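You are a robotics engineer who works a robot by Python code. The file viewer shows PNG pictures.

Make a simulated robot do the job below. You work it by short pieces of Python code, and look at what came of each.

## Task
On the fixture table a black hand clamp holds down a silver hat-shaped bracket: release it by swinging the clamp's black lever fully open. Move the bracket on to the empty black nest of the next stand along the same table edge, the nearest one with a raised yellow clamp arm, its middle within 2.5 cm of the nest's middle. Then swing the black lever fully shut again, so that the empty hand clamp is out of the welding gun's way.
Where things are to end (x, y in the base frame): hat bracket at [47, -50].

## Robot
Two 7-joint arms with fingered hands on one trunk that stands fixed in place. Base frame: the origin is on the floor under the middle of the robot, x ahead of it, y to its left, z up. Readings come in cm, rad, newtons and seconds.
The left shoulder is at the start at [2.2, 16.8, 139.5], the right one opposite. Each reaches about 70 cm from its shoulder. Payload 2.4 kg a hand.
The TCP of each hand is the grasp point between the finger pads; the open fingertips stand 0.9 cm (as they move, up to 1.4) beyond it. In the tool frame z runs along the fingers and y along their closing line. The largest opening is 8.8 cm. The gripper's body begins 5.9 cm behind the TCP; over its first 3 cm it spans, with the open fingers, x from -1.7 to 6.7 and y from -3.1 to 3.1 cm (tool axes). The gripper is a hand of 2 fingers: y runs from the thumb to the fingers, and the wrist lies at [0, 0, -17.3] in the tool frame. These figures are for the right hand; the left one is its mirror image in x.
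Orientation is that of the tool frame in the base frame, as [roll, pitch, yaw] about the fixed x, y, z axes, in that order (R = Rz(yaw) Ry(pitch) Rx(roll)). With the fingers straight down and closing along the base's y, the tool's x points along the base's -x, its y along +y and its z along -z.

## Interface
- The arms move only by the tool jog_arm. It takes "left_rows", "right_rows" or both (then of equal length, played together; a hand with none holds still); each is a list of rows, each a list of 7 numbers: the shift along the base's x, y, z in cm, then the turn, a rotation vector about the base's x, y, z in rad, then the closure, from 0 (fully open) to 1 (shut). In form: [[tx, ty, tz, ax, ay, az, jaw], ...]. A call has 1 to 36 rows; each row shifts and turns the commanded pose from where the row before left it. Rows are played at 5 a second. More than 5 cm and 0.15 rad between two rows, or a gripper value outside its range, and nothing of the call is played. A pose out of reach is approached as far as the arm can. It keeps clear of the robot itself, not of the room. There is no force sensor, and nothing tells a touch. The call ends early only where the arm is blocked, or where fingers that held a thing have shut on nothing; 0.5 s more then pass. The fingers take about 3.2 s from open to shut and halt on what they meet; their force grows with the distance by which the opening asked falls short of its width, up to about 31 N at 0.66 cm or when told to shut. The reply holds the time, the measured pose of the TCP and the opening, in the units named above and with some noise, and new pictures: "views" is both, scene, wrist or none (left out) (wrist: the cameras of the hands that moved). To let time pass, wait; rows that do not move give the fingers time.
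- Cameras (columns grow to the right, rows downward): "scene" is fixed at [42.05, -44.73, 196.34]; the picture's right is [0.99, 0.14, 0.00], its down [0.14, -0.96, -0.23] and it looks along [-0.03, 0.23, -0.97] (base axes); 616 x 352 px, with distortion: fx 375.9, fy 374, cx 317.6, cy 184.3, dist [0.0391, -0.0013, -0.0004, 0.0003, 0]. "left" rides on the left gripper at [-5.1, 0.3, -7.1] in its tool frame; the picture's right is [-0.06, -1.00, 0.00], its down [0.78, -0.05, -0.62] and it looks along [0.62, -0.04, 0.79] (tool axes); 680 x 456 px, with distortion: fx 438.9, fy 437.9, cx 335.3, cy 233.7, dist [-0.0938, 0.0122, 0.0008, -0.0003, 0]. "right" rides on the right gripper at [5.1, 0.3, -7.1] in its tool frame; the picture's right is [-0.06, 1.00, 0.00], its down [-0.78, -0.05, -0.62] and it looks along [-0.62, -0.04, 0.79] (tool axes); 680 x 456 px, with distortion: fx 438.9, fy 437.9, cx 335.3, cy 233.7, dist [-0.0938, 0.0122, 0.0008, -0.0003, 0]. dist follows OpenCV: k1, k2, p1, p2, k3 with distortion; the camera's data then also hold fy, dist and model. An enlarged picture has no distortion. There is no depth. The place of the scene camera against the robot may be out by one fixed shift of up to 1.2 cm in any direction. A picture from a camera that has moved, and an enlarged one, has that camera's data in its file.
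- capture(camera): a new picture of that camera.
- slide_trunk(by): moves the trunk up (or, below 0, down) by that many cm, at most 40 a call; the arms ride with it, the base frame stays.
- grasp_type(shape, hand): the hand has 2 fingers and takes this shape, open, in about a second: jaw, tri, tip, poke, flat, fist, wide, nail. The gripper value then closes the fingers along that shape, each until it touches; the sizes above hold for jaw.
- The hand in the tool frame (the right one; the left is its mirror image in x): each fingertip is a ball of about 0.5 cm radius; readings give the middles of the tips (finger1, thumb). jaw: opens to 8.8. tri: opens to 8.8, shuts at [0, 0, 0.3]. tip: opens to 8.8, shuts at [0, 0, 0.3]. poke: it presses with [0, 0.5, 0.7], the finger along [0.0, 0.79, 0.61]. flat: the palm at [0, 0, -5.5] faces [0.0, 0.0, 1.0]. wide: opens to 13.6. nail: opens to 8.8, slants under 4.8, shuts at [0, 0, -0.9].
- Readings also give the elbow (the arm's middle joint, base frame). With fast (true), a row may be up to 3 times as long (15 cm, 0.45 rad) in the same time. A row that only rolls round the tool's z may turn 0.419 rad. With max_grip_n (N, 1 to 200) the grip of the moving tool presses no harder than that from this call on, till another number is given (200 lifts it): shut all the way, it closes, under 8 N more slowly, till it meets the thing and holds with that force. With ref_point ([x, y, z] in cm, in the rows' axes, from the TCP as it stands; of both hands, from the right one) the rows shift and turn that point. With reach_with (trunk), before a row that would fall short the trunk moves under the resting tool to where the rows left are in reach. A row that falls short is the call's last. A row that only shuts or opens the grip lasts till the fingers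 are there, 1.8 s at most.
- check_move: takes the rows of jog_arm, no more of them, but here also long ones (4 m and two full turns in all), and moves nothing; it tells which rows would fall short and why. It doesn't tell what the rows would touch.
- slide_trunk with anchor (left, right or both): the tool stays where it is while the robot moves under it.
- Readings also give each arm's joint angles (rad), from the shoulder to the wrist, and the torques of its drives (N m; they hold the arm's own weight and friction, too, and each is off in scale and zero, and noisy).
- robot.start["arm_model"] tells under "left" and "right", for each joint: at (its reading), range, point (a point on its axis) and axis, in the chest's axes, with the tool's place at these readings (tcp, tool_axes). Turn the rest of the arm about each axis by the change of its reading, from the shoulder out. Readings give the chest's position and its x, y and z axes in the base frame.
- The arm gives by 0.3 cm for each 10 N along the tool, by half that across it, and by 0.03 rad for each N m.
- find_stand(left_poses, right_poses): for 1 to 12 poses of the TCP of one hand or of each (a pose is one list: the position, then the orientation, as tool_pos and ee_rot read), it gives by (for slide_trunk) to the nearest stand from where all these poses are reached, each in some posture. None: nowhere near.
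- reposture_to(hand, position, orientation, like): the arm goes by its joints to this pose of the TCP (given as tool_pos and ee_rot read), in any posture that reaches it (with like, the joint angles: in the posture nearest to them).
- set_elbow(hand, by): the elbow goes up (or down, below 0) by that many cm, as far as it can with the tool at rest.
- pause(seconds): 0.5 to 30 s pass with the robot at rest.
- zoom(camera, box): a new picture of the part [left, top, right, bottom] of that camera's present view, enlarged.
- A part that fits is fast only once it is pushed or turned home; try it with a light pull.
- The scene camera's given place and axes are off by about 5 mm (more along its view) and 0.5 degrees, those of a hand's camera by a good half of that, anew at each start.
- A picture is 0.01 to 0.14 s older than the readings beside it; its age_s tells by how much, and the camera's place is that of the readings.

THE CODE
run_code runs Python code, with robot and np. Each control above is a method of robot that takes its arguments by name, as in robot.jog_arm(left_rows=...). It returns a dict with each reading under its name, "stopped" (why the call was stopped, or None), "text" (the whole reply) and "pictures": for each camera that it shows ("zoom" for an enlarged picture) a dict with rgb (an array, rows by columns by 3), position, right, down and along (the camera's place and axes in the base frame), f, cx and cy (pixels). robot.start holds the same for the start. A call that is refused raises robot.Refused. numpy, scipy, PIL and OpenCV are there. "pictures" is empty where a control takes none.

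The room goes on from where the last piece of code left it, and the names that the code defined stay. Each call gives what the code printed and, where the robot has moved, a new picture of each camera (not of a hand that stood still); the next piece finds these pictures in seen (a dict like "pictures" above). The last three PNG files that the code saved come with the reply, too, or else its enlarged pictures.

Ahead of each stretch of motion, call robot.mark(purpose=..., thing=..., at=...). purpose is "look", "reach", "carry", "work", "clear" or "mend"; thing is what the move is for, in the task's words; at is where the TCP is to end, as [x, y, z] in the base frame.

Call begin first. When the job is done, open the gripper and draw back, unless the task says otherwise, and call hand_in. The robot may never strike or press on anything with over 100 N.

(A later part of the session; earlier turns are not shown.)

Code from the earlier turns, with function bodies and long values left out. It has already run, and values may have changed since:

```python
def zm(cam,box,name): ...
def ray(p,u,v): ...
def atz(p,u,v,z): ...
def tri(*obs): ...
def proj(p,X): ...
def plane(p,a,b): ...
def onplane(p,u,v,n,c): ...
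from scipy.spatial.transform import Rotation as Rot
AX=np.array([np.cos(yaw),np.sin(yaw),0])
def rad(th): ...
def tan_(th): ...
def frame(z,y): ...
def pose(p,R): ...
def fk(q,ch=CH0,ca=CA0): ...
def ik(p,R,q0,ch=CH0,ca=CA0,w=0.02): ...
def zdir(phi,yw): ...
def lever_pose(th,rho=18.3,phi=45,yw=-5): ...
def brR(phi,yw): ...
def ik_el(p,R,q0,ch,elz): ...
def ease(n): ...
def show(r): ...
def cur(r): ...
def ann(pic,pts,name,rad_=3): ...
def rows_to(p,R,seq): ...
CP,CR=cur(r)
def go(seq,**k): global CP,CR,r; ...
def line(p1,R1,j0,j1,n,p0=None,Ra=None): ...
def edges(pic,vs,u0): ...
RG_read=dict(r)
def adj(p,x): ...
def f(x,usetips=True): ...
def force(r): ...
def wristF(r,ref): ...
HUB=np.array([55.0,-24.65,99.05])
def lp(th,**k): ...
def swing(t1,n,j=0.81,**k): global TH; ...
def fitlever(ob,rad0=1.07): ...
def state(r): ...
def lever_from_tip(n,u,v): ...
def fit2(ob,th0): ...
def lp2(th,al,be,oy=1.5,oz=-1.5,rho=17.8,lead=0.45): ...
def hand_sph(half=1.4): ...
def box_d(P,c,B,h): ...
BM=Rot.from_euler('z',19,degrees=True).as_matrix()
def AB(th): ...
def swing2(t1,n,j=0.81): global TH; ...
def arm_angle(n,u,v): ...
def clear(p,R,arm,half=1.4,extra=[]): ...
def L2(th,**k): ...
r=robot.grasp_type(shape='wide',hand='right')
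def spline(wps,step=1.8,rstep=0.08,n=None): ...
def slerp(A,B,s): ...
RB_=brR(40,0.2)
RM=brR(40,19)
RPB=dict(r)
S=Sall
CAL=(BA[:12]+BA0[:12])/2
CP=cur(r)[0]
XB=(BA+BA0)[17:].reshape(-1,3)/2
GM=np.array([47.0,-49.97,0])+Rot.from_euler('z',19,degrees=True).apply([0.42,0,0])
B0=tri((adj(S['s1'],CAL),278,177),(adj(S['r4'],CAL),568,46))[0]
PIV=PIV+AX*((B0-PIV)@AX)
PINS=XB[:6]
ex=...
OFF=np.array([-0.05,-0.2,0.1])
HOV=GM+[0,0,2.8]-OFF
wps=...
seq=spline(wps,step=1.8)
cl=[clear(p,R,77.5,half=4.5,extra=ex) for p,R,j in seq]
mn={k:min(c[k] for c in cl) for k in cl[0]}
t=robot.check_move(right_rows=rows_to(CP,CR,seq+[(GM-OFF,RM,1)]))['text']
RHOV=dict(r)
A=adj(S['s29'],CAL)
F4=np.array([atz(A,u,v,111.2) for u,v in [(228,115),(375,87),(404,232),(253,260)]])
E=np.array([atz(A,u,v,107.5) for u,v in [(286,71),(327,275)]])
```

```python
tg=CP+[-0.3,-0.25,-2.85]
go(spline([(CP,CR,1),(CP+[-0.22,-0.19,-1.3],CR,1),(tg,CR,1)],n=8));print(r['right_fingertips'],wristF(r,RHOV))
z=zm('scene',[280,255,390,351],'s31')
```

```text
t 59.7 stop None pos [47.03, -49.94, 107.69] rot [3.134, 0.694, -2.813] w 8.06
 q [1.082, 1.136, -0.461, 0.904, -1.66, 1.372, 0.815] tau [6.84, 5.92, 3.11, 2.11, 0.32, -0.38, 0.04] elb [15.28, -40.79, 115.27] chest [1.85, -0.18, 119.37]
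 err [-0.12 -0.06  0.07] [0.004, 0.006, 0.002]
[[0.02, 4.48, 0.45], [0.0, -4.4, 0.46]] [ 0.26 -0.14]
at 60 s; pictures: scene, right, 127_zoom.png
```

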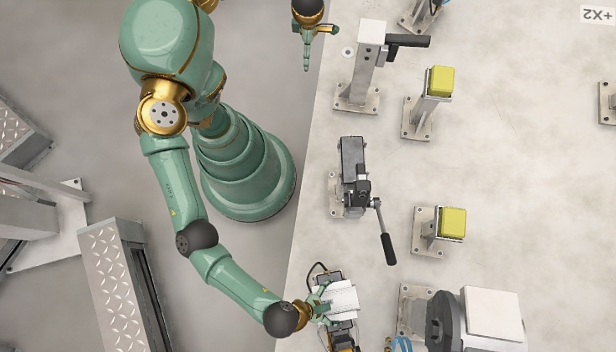

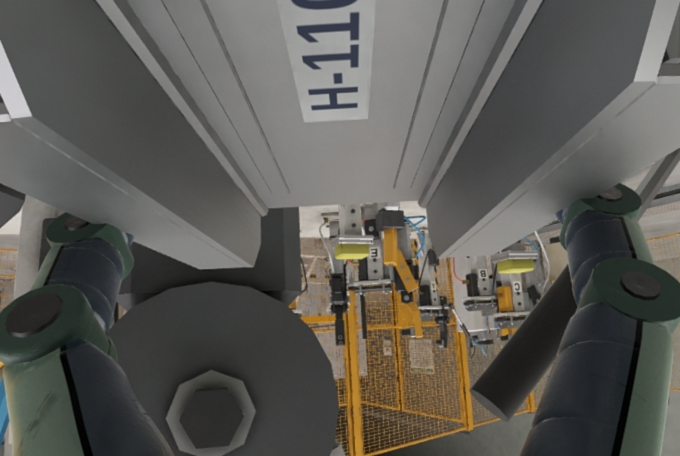

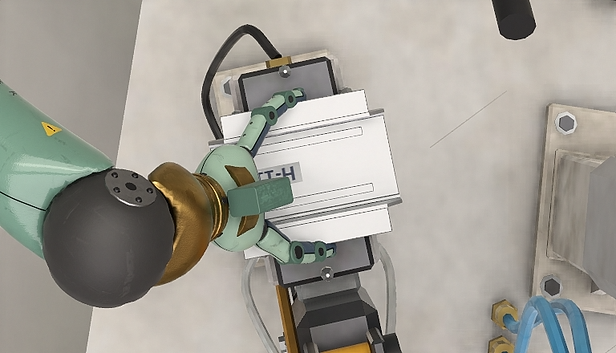

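```python
tg=CP+[0.05,0.02,-0.13]
go([(tg,CR,1),(tg,CR,1),(tg,CR,0.31)]);print(r['right_fingertips'],wristF(r,RHOV))
z=zm('scene',[290,262,380,340],'s32')
```

```text
t 61.1 stop None pos [47.12, -49.83, 107.58] rot [3.134, 0.694, -2.813] w 9.18
 q [1.086, 1.131, -0.463, 0.895, -1.663, 1.368, 0.812] tau [6.18, 5.43, 2.61, 1.49, 0.1, -0.17, 0.04] elb [15.49, -40.87, 114.8] chest [1.83, -0.15, 119.37]
 err [-0.08  0.03  0.09] [0.004, 0.006, 0.002]
[[0.06, 5.29, 0.14], [0.04, -5.29, 0.12]] [-1.52 -0.02]
at 61 s; pictures: scene, right, 130_zoom.png
```

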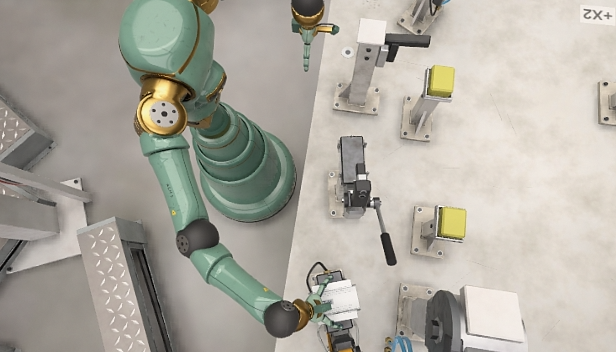

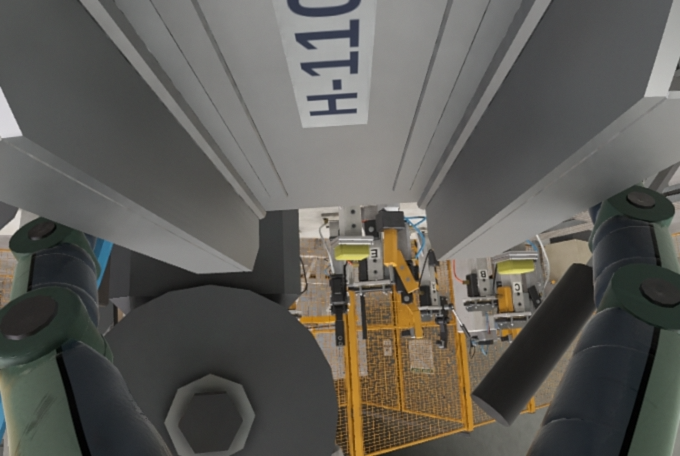

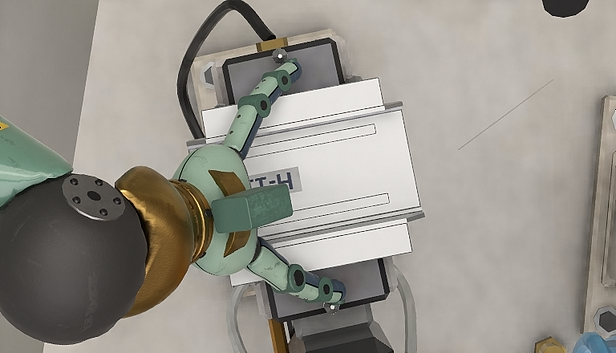

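```python
def clear2(p,R,arm,half=1.4):
    o=clear(p,R,arm,half);o['br']=round(float(min(box_d(p+R@np.array(c),np.array([47.05,-49.95,107.1]),BM,np.array([5.5,4.2,1.25]))-rr for c,rr in hand_sph(half))),1);return o
def armof(th): return 77.5*(max(th-55.7,0)/79.8)**2.1
def L3(th,**k):
    T=[50,56,75,100,136];kw=dict(oy=-1.3,oz=-1.9,rho=np.interp(th,T,[18.7,18.7,18.6,18.3,18]),lead=-0.45);kw.update(k)
    return lp2(th,np.interp(th,T,[-12,-12,-5,8,26]),np.interp(th,T,[42,42,42,38,26]),**kw)
for th in (135,125,115,105,95,85,75,65,56,52): print(th,L3(th)[0],clear2(*L3(th),armof(th)))
pg,Rg=L3(135.3,oy=0,oz=-2.1,lead=0)
J45=1-4.8/13.6
wps=[(CP,CR,0.31),(CP+[-1.1,-0.38,2.6],CR,0.31),([46.6,-47.5,114.2],slerp(CR,Rg,0.15),0.42),([50,-41,115.5],slerp(CR,Rg,0.75),0.6),(pg-4.5*Rg[:,2],Rg,J45),(pg,Rg,J45)]
seq=spline(wps,step=1.5);print(len(seq),pg)
for p,R,j in seq: print(p,round(j,2),clear2(p,R,77.5,13.6*(1-j)/2+.55),(R.T@(HUB+21.5*rad(135.3)-p)))
print(robot.check_move(right_rows=rows_to(CP,CR,seq+[(*L3(t),.87) for t in range(130,45,-10)]))['text'])
```

```text
135 [ 59.01 -35.64 111.82] {'arm': 3.0, 'pad': 7.3, 'body': 4.6, 'M': 8.7, 'pin': 8.5, 'br': 6.7}
125 [ 58.48 -33.13 113.72] {'arm': 3.3, 'pad': 8.2, 'body': 4.9, 'M': 10.8, 'pin': 10.8, 'br': 9.1}
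115 [ 57.88 -30.33 115.12] {'arm': 3.5, 'pad': 8.6, 'body': 5.6, 'M': 13.2, 'pin': 13.5, 'br': 11.9}
105 [ 57.23 -27.35 115.97] {'arm': 3.7, 'pad': 8.7, 'body': 6.3, 'M': 15.8, 'pin': 16.3, 'br': 14.9}
95 [ 56.56 -24.28 116.29] {'arm': 3.8, 'pad': 8.6, 'body': 6.6, 'M': 18.5, 'pin': 19.2, 'br': 17.9}
85 [ 55.88 -21.21 116.08] {'arm': 3.9, 'pad': 8.1, 'body': 6.5, 'M': 21.1, 'pin': 21.9, 'br': 20.9}
75 [ 55.22 -18.23 115.3 ] {'arm': 3.8, 'pad': 7.5, 'body': 6.5, 'M': 23.1, 'pin': 23.9, 'br': 23.8}
65 [ 54.65 -15.47 113.98] {'arm': 3.1, 'pad': 6.3, 'body': 6.6, 'M': 24.9, 'pin': 25.8, 'br': 26.3}
56 [ 54.17 -13.21 112.37] {'arm': 2.0, 'pad': 5.0, 'body': 7.2, 'M': 26.5, 'pin': 27.5, 'br': 28.1}
52 [ 54.02 -12.32 111.54] {'arm': 1.2, 'pad': 4.4, 'body': 7.6, 'M': 27.3, 'pin': 28.3, 'br': 29.0}
23 [ 58.82 -36.89 110.48]
[ 46.99 -49.98 107.88] 0.31 {'arm': 14.6, 'pad': 21.2, 'body': 14.3, 'M': 0.9, 'pin': -0.1, 'br': 0.1} [-14.27   6.26   3.76]
[ 46.61 -50.17 108.65] 0.31 {'arm': 14.9, 'pad': 21.2, 'body': 14.5, 'M': 1.7, 'pin': 0.5, 'br': 0.4} [-14.1    6.31   4.62]
[ 46.16 -50.27 109.82] 0.31 {'arm': 15.2, 'pad': 21.0, 'body': 14.6, 'M': 2.9, 'pin': 1.7, 'br': 1.0} [-13.7    6.27   5.81]
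[ 45.98 -49.91 111.19] 0.34 {'arm': 15.2, 'pad': 20.4, 'body': 14.6, 'M': 4.2, 'pin': 3.1, 'br': 2.0} [-12.75   6.04   6.94]
[ 46.12 -49.1  112.5 ] 0.37 {'arm': 14.8, 'pad': 19.4, 'body': 14.2, 'M': 5.4, 'pin': 4.5, 'br': 3.1} [-11.27   5.8    7.83]
[ 46.42 -48.07 113.67] 0.4 {'arm': 14.2, 'pad': 18.3, 'body': 13.8, 'M': 6.4, 'pin': 5.7, 'br': 4.1} [-9.65  5.41  8.48]
[ 46.75 -47.02 114.61] 0.43 {'arm': 13.5, 'pad': 17.3, 'body': 13.4, 'M': 7.2, 'pin': 6.7, 'br': 4.9} [-8.25  4.87  8.89]
[ 47.03 -46.06 115.31] 0.45 {'arm': 12.8, 'pad': 16.4, 'body': 13.2, 'M': 7.7, 'pin': 7.3, 'br': 5.4} [-7.06  4.37  9.15]
[ 47.31 -45.17 115.78] 0.48 {'arm': 12.2, 'pad': 15.6, 'body': 13.0, 'M': 8.0, 'pin': 7.5, 'br': 5.7} [-6.07  3.93  9.25]
[ 47.61 -44.34 116.04] 0.5 {'arm': 11.6, 'pad': 14.9, 'body': 12.8, 'M': 8.0, 'pin': 7.1, 'br': 5.8} [-5.25  3.53  9.18]
[ 47.97 -43.55 116.12] 0.52 {'arm': 11.1, 'pad': 14.3, 'body': 12.6, 'M': 7.9, 'pin': 6.7, 'br': 5.7} [-4.6   3.14  8.92]
[ 48.44 -42.77 116.06] 0.55 {'arm': 10.5, 'pad': 13.8, 'body': 12.4, 'M': 7.7, 'pin': 6.3, 'br': 5.5} [-4.09  2.76  8.49]
[ 49.03 -41.99 115.87] 0.57 {'arm': 10.0, 'pad': 13.3, 'body': 12.0, 'M': 7.4, 'pin': 5.9, 'br': 5.2} [-3.72  2.37  7.85]
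[ 49.8  -41.19 115.58] 0.59 {'arm': 9.5, 'pad': 12.8, 'body': 11.6, 'M': 7.1, 'pin': 5.6, 'br': 4.9} [-3.45  1.93  7.  ]
[ 50.76 -40.35 115.21] 0.61 {'arm': 9.0, 'pad': 12.3, 'body': 11.0, 'M': 6.9, 'pin': 5.5, 'br': 4.6} [-3.25  1.44  5.94]
[ 51.88 -39.52 114.77] 0.62 {'arm': 8.6, 'pad': 11.7, 'body': 9.6, 'M': 6.5, 'pin': 5.3, 'br': 4.3} [-3.11  0.96  4.71]
[ 53.11 -38.74 114.25] 0.63 {'arm': 7.1, 'pad': 10.2, 'body': 8.3, 'M': 6.4, 'pin': 5.5, 'br': 4.1} [-3.06  0.54  3.35]
[ 54.39 -38.06 113.62] 0.64 {'arm': 5.7, 'pad': 9.1, 'body': 7.1, 'M': 6.6, 'pin': 5.8, 'br': 4.3} [-3.09  0.19  1.9 ]
[ 55.64 -37.56 112.89] 0.65 {'arm': 4.8, 'pad': 8.5, 'body': 6.2, 'M': 6.6, 'pin': 6.0, 'br': 4.4} [-3.15 -0.06  0.4 ]
[ 56.83 -37.23 112.05] 0.65 {'arm': 4.2, 'pad': 8.3, 'body': 5.5, 'M': 6.7, 'pin': 6.2, 'br': 4.5} [-3.16 -0.14 -1.1 ]
[ 57.83 -37.04 111.28] 0.65 {'arm': 4.0, 'pad': 8.4, 'body': 5.0, 'M': 7.0, 'pin': 6.6, 'br': 4.8} [-3.15 -0.09 -2.37]
[ 58.49 -36.94 110.75] 0.65 {'arm': 3.9, 'pad': 8.6, 'body': 4.6, 'M': 7.3, 'pin': 6.9, 'br': 5.1} [-3.14 -0.03 -3.22]
[ 58.82 -36.89 110.48] 0.65 {'arm': 3.8, 'pad': 8.7, 'body': 4.4, 'M': 7.5, 'pin': 7.1, 'br': 5.3} [-3.13 -0.   -3.64]
every row is in reach
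right fingertips at the last pose, as now bent (base frame): [[52.2, -8.2, 107.7], [55.7, -15.7, 114.4]]
at 61 s; pictures: scene
```

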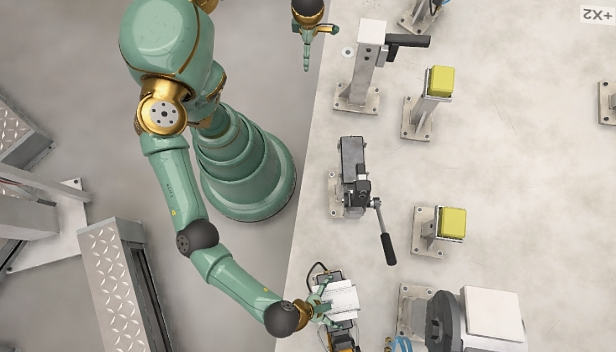

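```python
wps=[(CP,CR,0.31),(CP+[-1.1,-0.38,2.6],CR,0.31),([46.8,-47.3,113.4],slerp(CR,Rg,0.15),0.42),([50.2,-41,114.7],slerp(CR,Rg,0.72),0.6),(pg-4.5*Rg[:,2],Rg,J45),(pg,Rg,J45)]
seq=spline(wps,step=1.6,rstep=0.09)
print([clear2(p,R,77.5,13.6*(1-j)/2+.55)['br'] for p,R,j in seq])
robot.mark(purpose='reach',thing="clamp's black lever",at=[float(a) for a in pg])
go(seq,max_grip_n=200);print(r['right_fingertips'],wristF(r,RG_read));RL2=dict(r)
z=zm('scene',[290,200,440,340],'s33')
```

```text
[0.1, 0.4, 1.2, 2.1, 3.2, 3.9, 4.4, 4.6, 4.6, 4.5, 4.3, 4.1, 3.9, 3.9, 4.1, 4.4, 4.5, 4.8, 5.1, 5.3]
t 65.5 stop None pos [58.65, -36.94, 110.55] rot [2.31, 0.519, 2.213] w 4.85
 q [1.14, 0.855, -0.524, 1.098, -1.939, 1.049, 2.189] tau [9.23, 2.67, 2.4, 1.38, 0.01, -0.27, 0.01] elb [20.89, -36.35, 112.77] chest [1.73, -0.13, 119.31]
 err [-0.17 -0.05  0.07] [0.0, -0.002, -0.002]
[[0.01, 2.97, 0.32], [-0.05, -3.04, 0.31]] [0.26 0.06]
at 65 s; pictures: scene, right, 135_zoom.png
```

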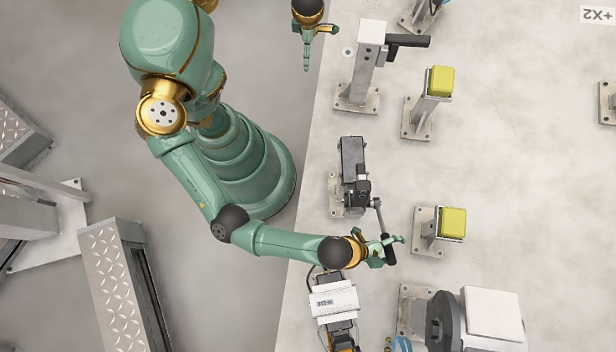

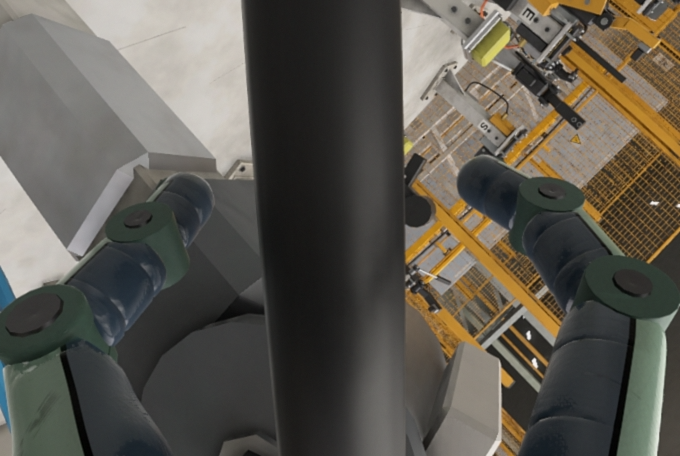

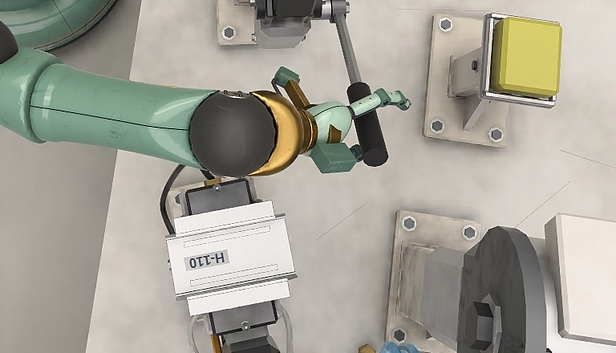

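```python
def L3(th,**k):
    T=[50,56,75,100,136];kw=dict(oy=-1.3,oz=-1.9,rho=np.interp(th,T,[18.7,18.7,18.6,18.3,18]),lead=-0.45);kw.update(k)
    return lp2(th,np.interp(th,T,[-16,-15,-5,8,26]),np.interp(th,T,[48,47,44,38,26]),**kw)
print([clear2(*L3(t),0)['arm'] for t in (60,56,52)])
L2=L3;TH=135.3;JC=1-1.6/13.6
robot.mark(purpose='work',thing="clamp's black lever",at=[float(a) for a in L3(56)[0]])
n=33;w=np.minimum(1,np.minimum(np.arange(1,n+1),np.arange(n,0,-1))/2.5);ths=135.3+np.cumsum(w)/w.sum()*(80-135.3)
seq=[(*L3(135.3,oy=-1.3*s,oz=-2.1+0.2*s,lead=0),J45+(JC-J45)*s) for s in (0.25,0.6,1)]+[(*L3(t,lead=-0.45*min(1,(i+1)/2)),JC) for i,t in enumerate(ths)]
go(seq);TH=80;print(r['right_fingertips'],wristF(r,RL2))
z=zm('scene',[315,125,425,222],'s34')
```

```text
[2.9, 2.5, 2.1]
t 72.9 stop None pos [55.41, -19.93, 115.81] rot [-2.898, 0.8, -2.755] w 1.56
 q [1.368, 0.742, -0.871, 1.623, -2.271, 1.424, 1.948] tau [8.75, -2.24, 2.3, 2.47, 0.92, -0.38, 0.04] elb [24.39, -33.39, 115.37] chest [1.8, -0.34, 119.37]
 err [-0.1  -0.21  0.09] [0.005, 0.003, -0.002]
[[0.0, 1.33, 0.31], [-0.07, -1.3, 0.31]] [-1.56 -6.43]
at 73 s; pictures: scene, right, 138_zoom.png
```

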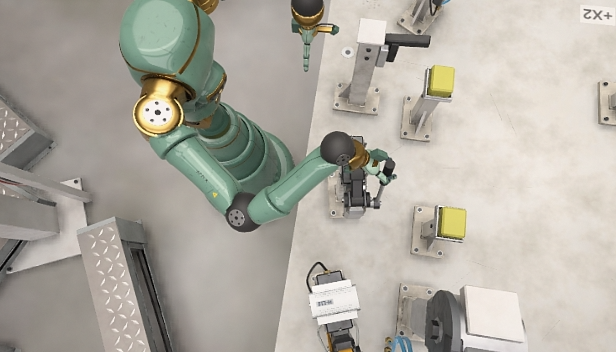

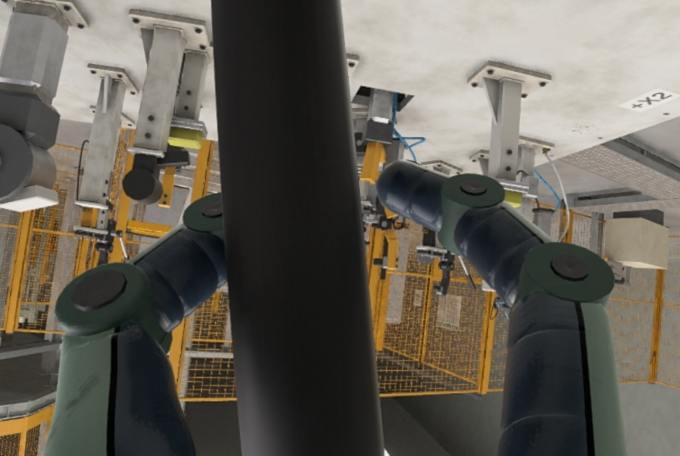

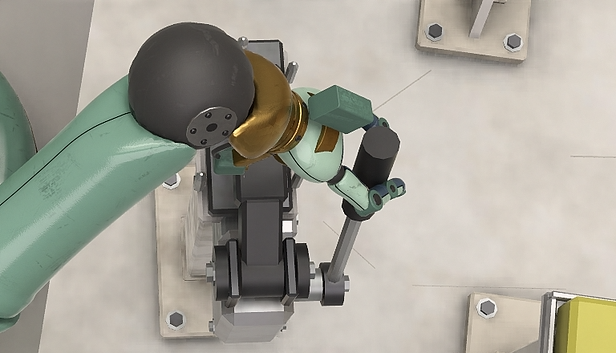

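```python
print(lever_from_tip('s34',381,144),lever_from_tip('s1',453,69))
swing2(58,15,j=JC)
z=zm('scene',[310,125,412,183],'s35')
```

```text
(np.float64(77.3), 0.17) (np.float64(54.9), 0.18)
t 76.2 stop None pos [54.17, -13.96, 112.8] rot [-2.514, 0.513, -2.349] w 1.65
 q [1.436, 0.597, -1.087, 1.676, -2.424, 1.595, 1.805] tau [6.2, -2.27, 1.62, 2.52, 1.33, -0.17, 0.04] elb [27.08, -30.01, 116.01] chest [1.88, -0.18, 119.34]
 err [ 0.07 -0.2   0.15] [0.003, 0.0, -0.003]
[[0.0, 1.33, 0.31], [0.01, -1.38, 0.3]] F [-1.74 -8.94]
at 76 s; pictures: scene, right, 141_zoom.png
```

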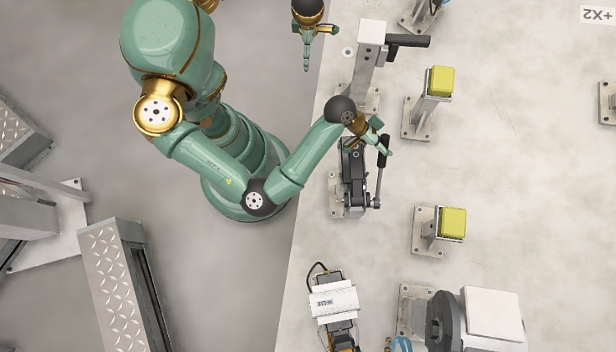

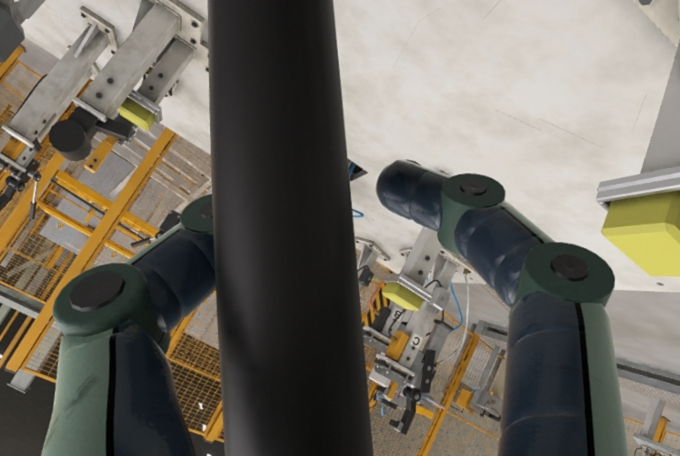

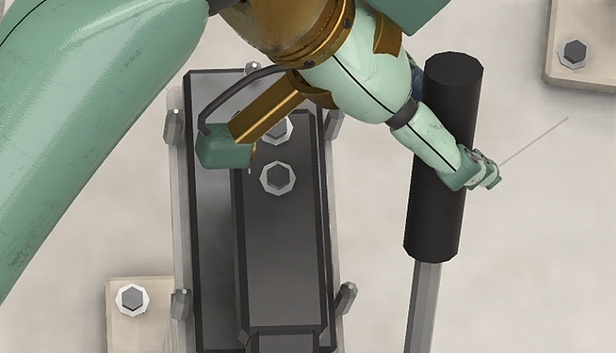

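```python
swing2(55.3,4,j=JC)
z=zm('scene',[310,125,412,183],'s36')
def tiptop(n):
    g=S[n]['rgb'].astype(float).mean(2)[:,448:460].mean(1);v=40
    while g[v]>125:v+=1
    return v-(125-g[v])/(g[v-1]-g[v])
print([round(tiptop(n),2) for n in ('s1','s35','s36')])
```

```text
t 77.5 stop None pos [54.03, -13.71, 112.42] rot [-2.481, 0.476, -2.322] w 1.98
 q [1.443, 0.574, -1.114, 1.672, -2.447, 1.618, 1.792] tau [4.44, -6.06, 0.18, 4.16, 2.84, -0.39, 0.07] elb [27.34, -29.8, 116.41] chest [1.89, -0.27, 119.36]
 err [ 0.08 -0.58  0.3 ] [0.008, -0.004, -0.005]
[[0.0, 1.33, 0.31], [-0.07, -1.8, 0.38]] F [ -2.25 -17.82]
[np.float64(50.83), np.float64(51.36), np.float64(50.95)]
at 77 s; pictures: scene, right, 144_zoom.png
```

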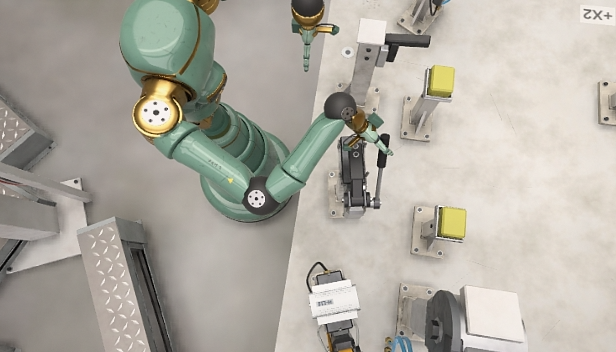

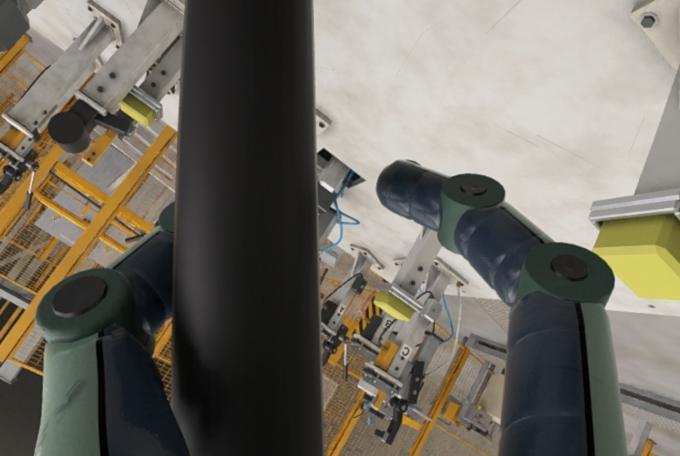

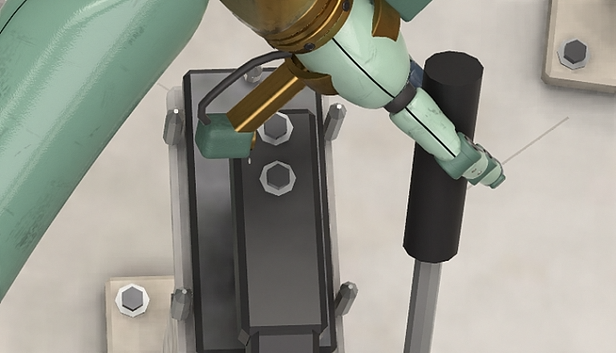

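```python
pc=CP+1.8*tan_(56)
pe=np.array([38.5,-15.5,123.5])
robot.mark(purpose='clear',thing="clamp's black lever",at=[float(a) for a in pe])
J6=1-5.6/13.6
seq=line(pc,CR,JC,0.72,4)+[(pc,CR,J6)]+spline([(pc,CR,J6),(pc-5*CR[:,2],CR,0.45),(pc-9*CR[:,2]+[-0.5,-0.6,-0.3],CR,0.3),(pe,CR,0.0)],step=1.8)
print(len(seq),min(min(clear2(p,R,0,13.6*(1-j)/2+.55).values()) for p,R,j in seq))
go(seq)
z=zm('scene',[310,125,412,183],'s37');print([round(tiptop(n),2) for n in ('s1','s37')])
z=zm('scene',[290,262,380,340],'s38')
```

```text
18 2.4
t 82.7 stop None pos [38.41, -15.72, 123.42] rot [-2.481, 0.471, -2.321] w 13.59
 q [2.058, 0.89, -1.347, 2.218, -1.82, 1.81, 2.136] tau [5.8, -0.91, 2.81, -1.28, -0.23, -0.1, -0.03] elb [20.5, -35.92, 127.72] chest [1.7, 0.04, 119.35]
 err [-0.09 -0.22 -0.08] [0.004, -0.001, -0.004]
[np.float64(50.83), np.float64(50.97)]
at 83 s; pictures: scene, right, 147_zoom.png, 148_zoom.png
```

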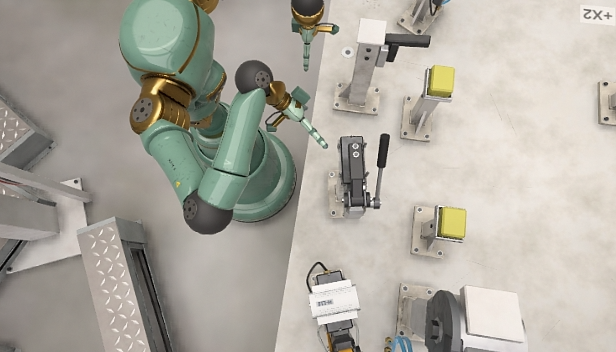

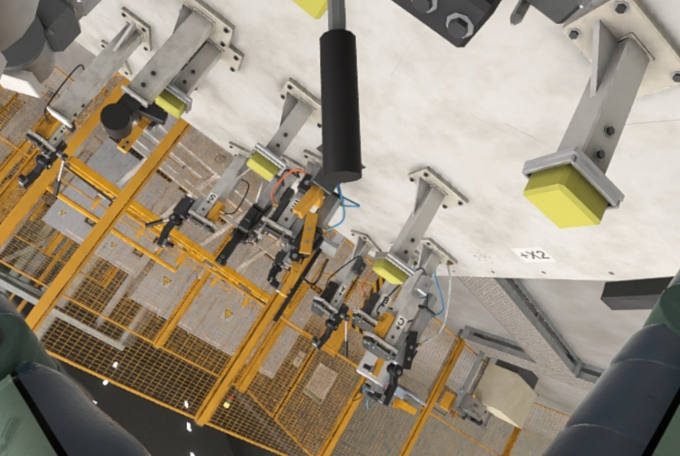

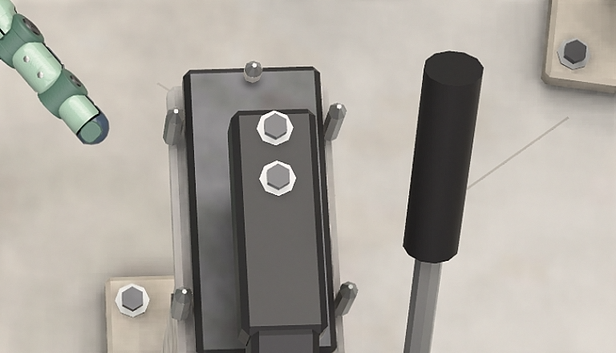

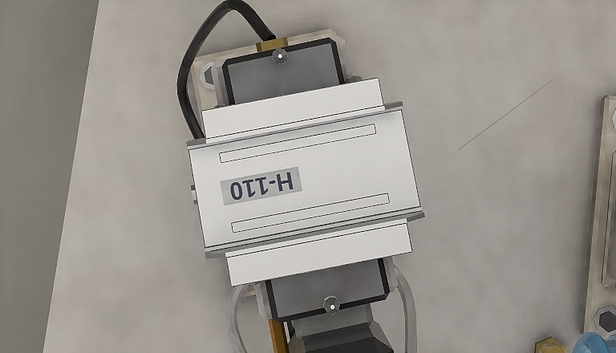

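```python
A=adj(S['s38'],CAL)
F4=np.array([atz(A,u,v,108.4) for u,v in [(201,111),(379,78),(411,252),(231,286)]]);E=np.array([atz(A,u,v,107.4) for u,v in [(280,56),(332,307)]])
print(F4.mean(0),E.mean(0),np.linalg.norm((F4.mean(0)-E.mean(0))[:2]))
```

```text
[ 46.93 -49.99 108.4 ] [ 46.98 -50.   107.4 ] 0.05270161925216765
at 83 s; pictures: none, as the robot has not moved
```

Request:
hand_in()

```text
Handed in.
```

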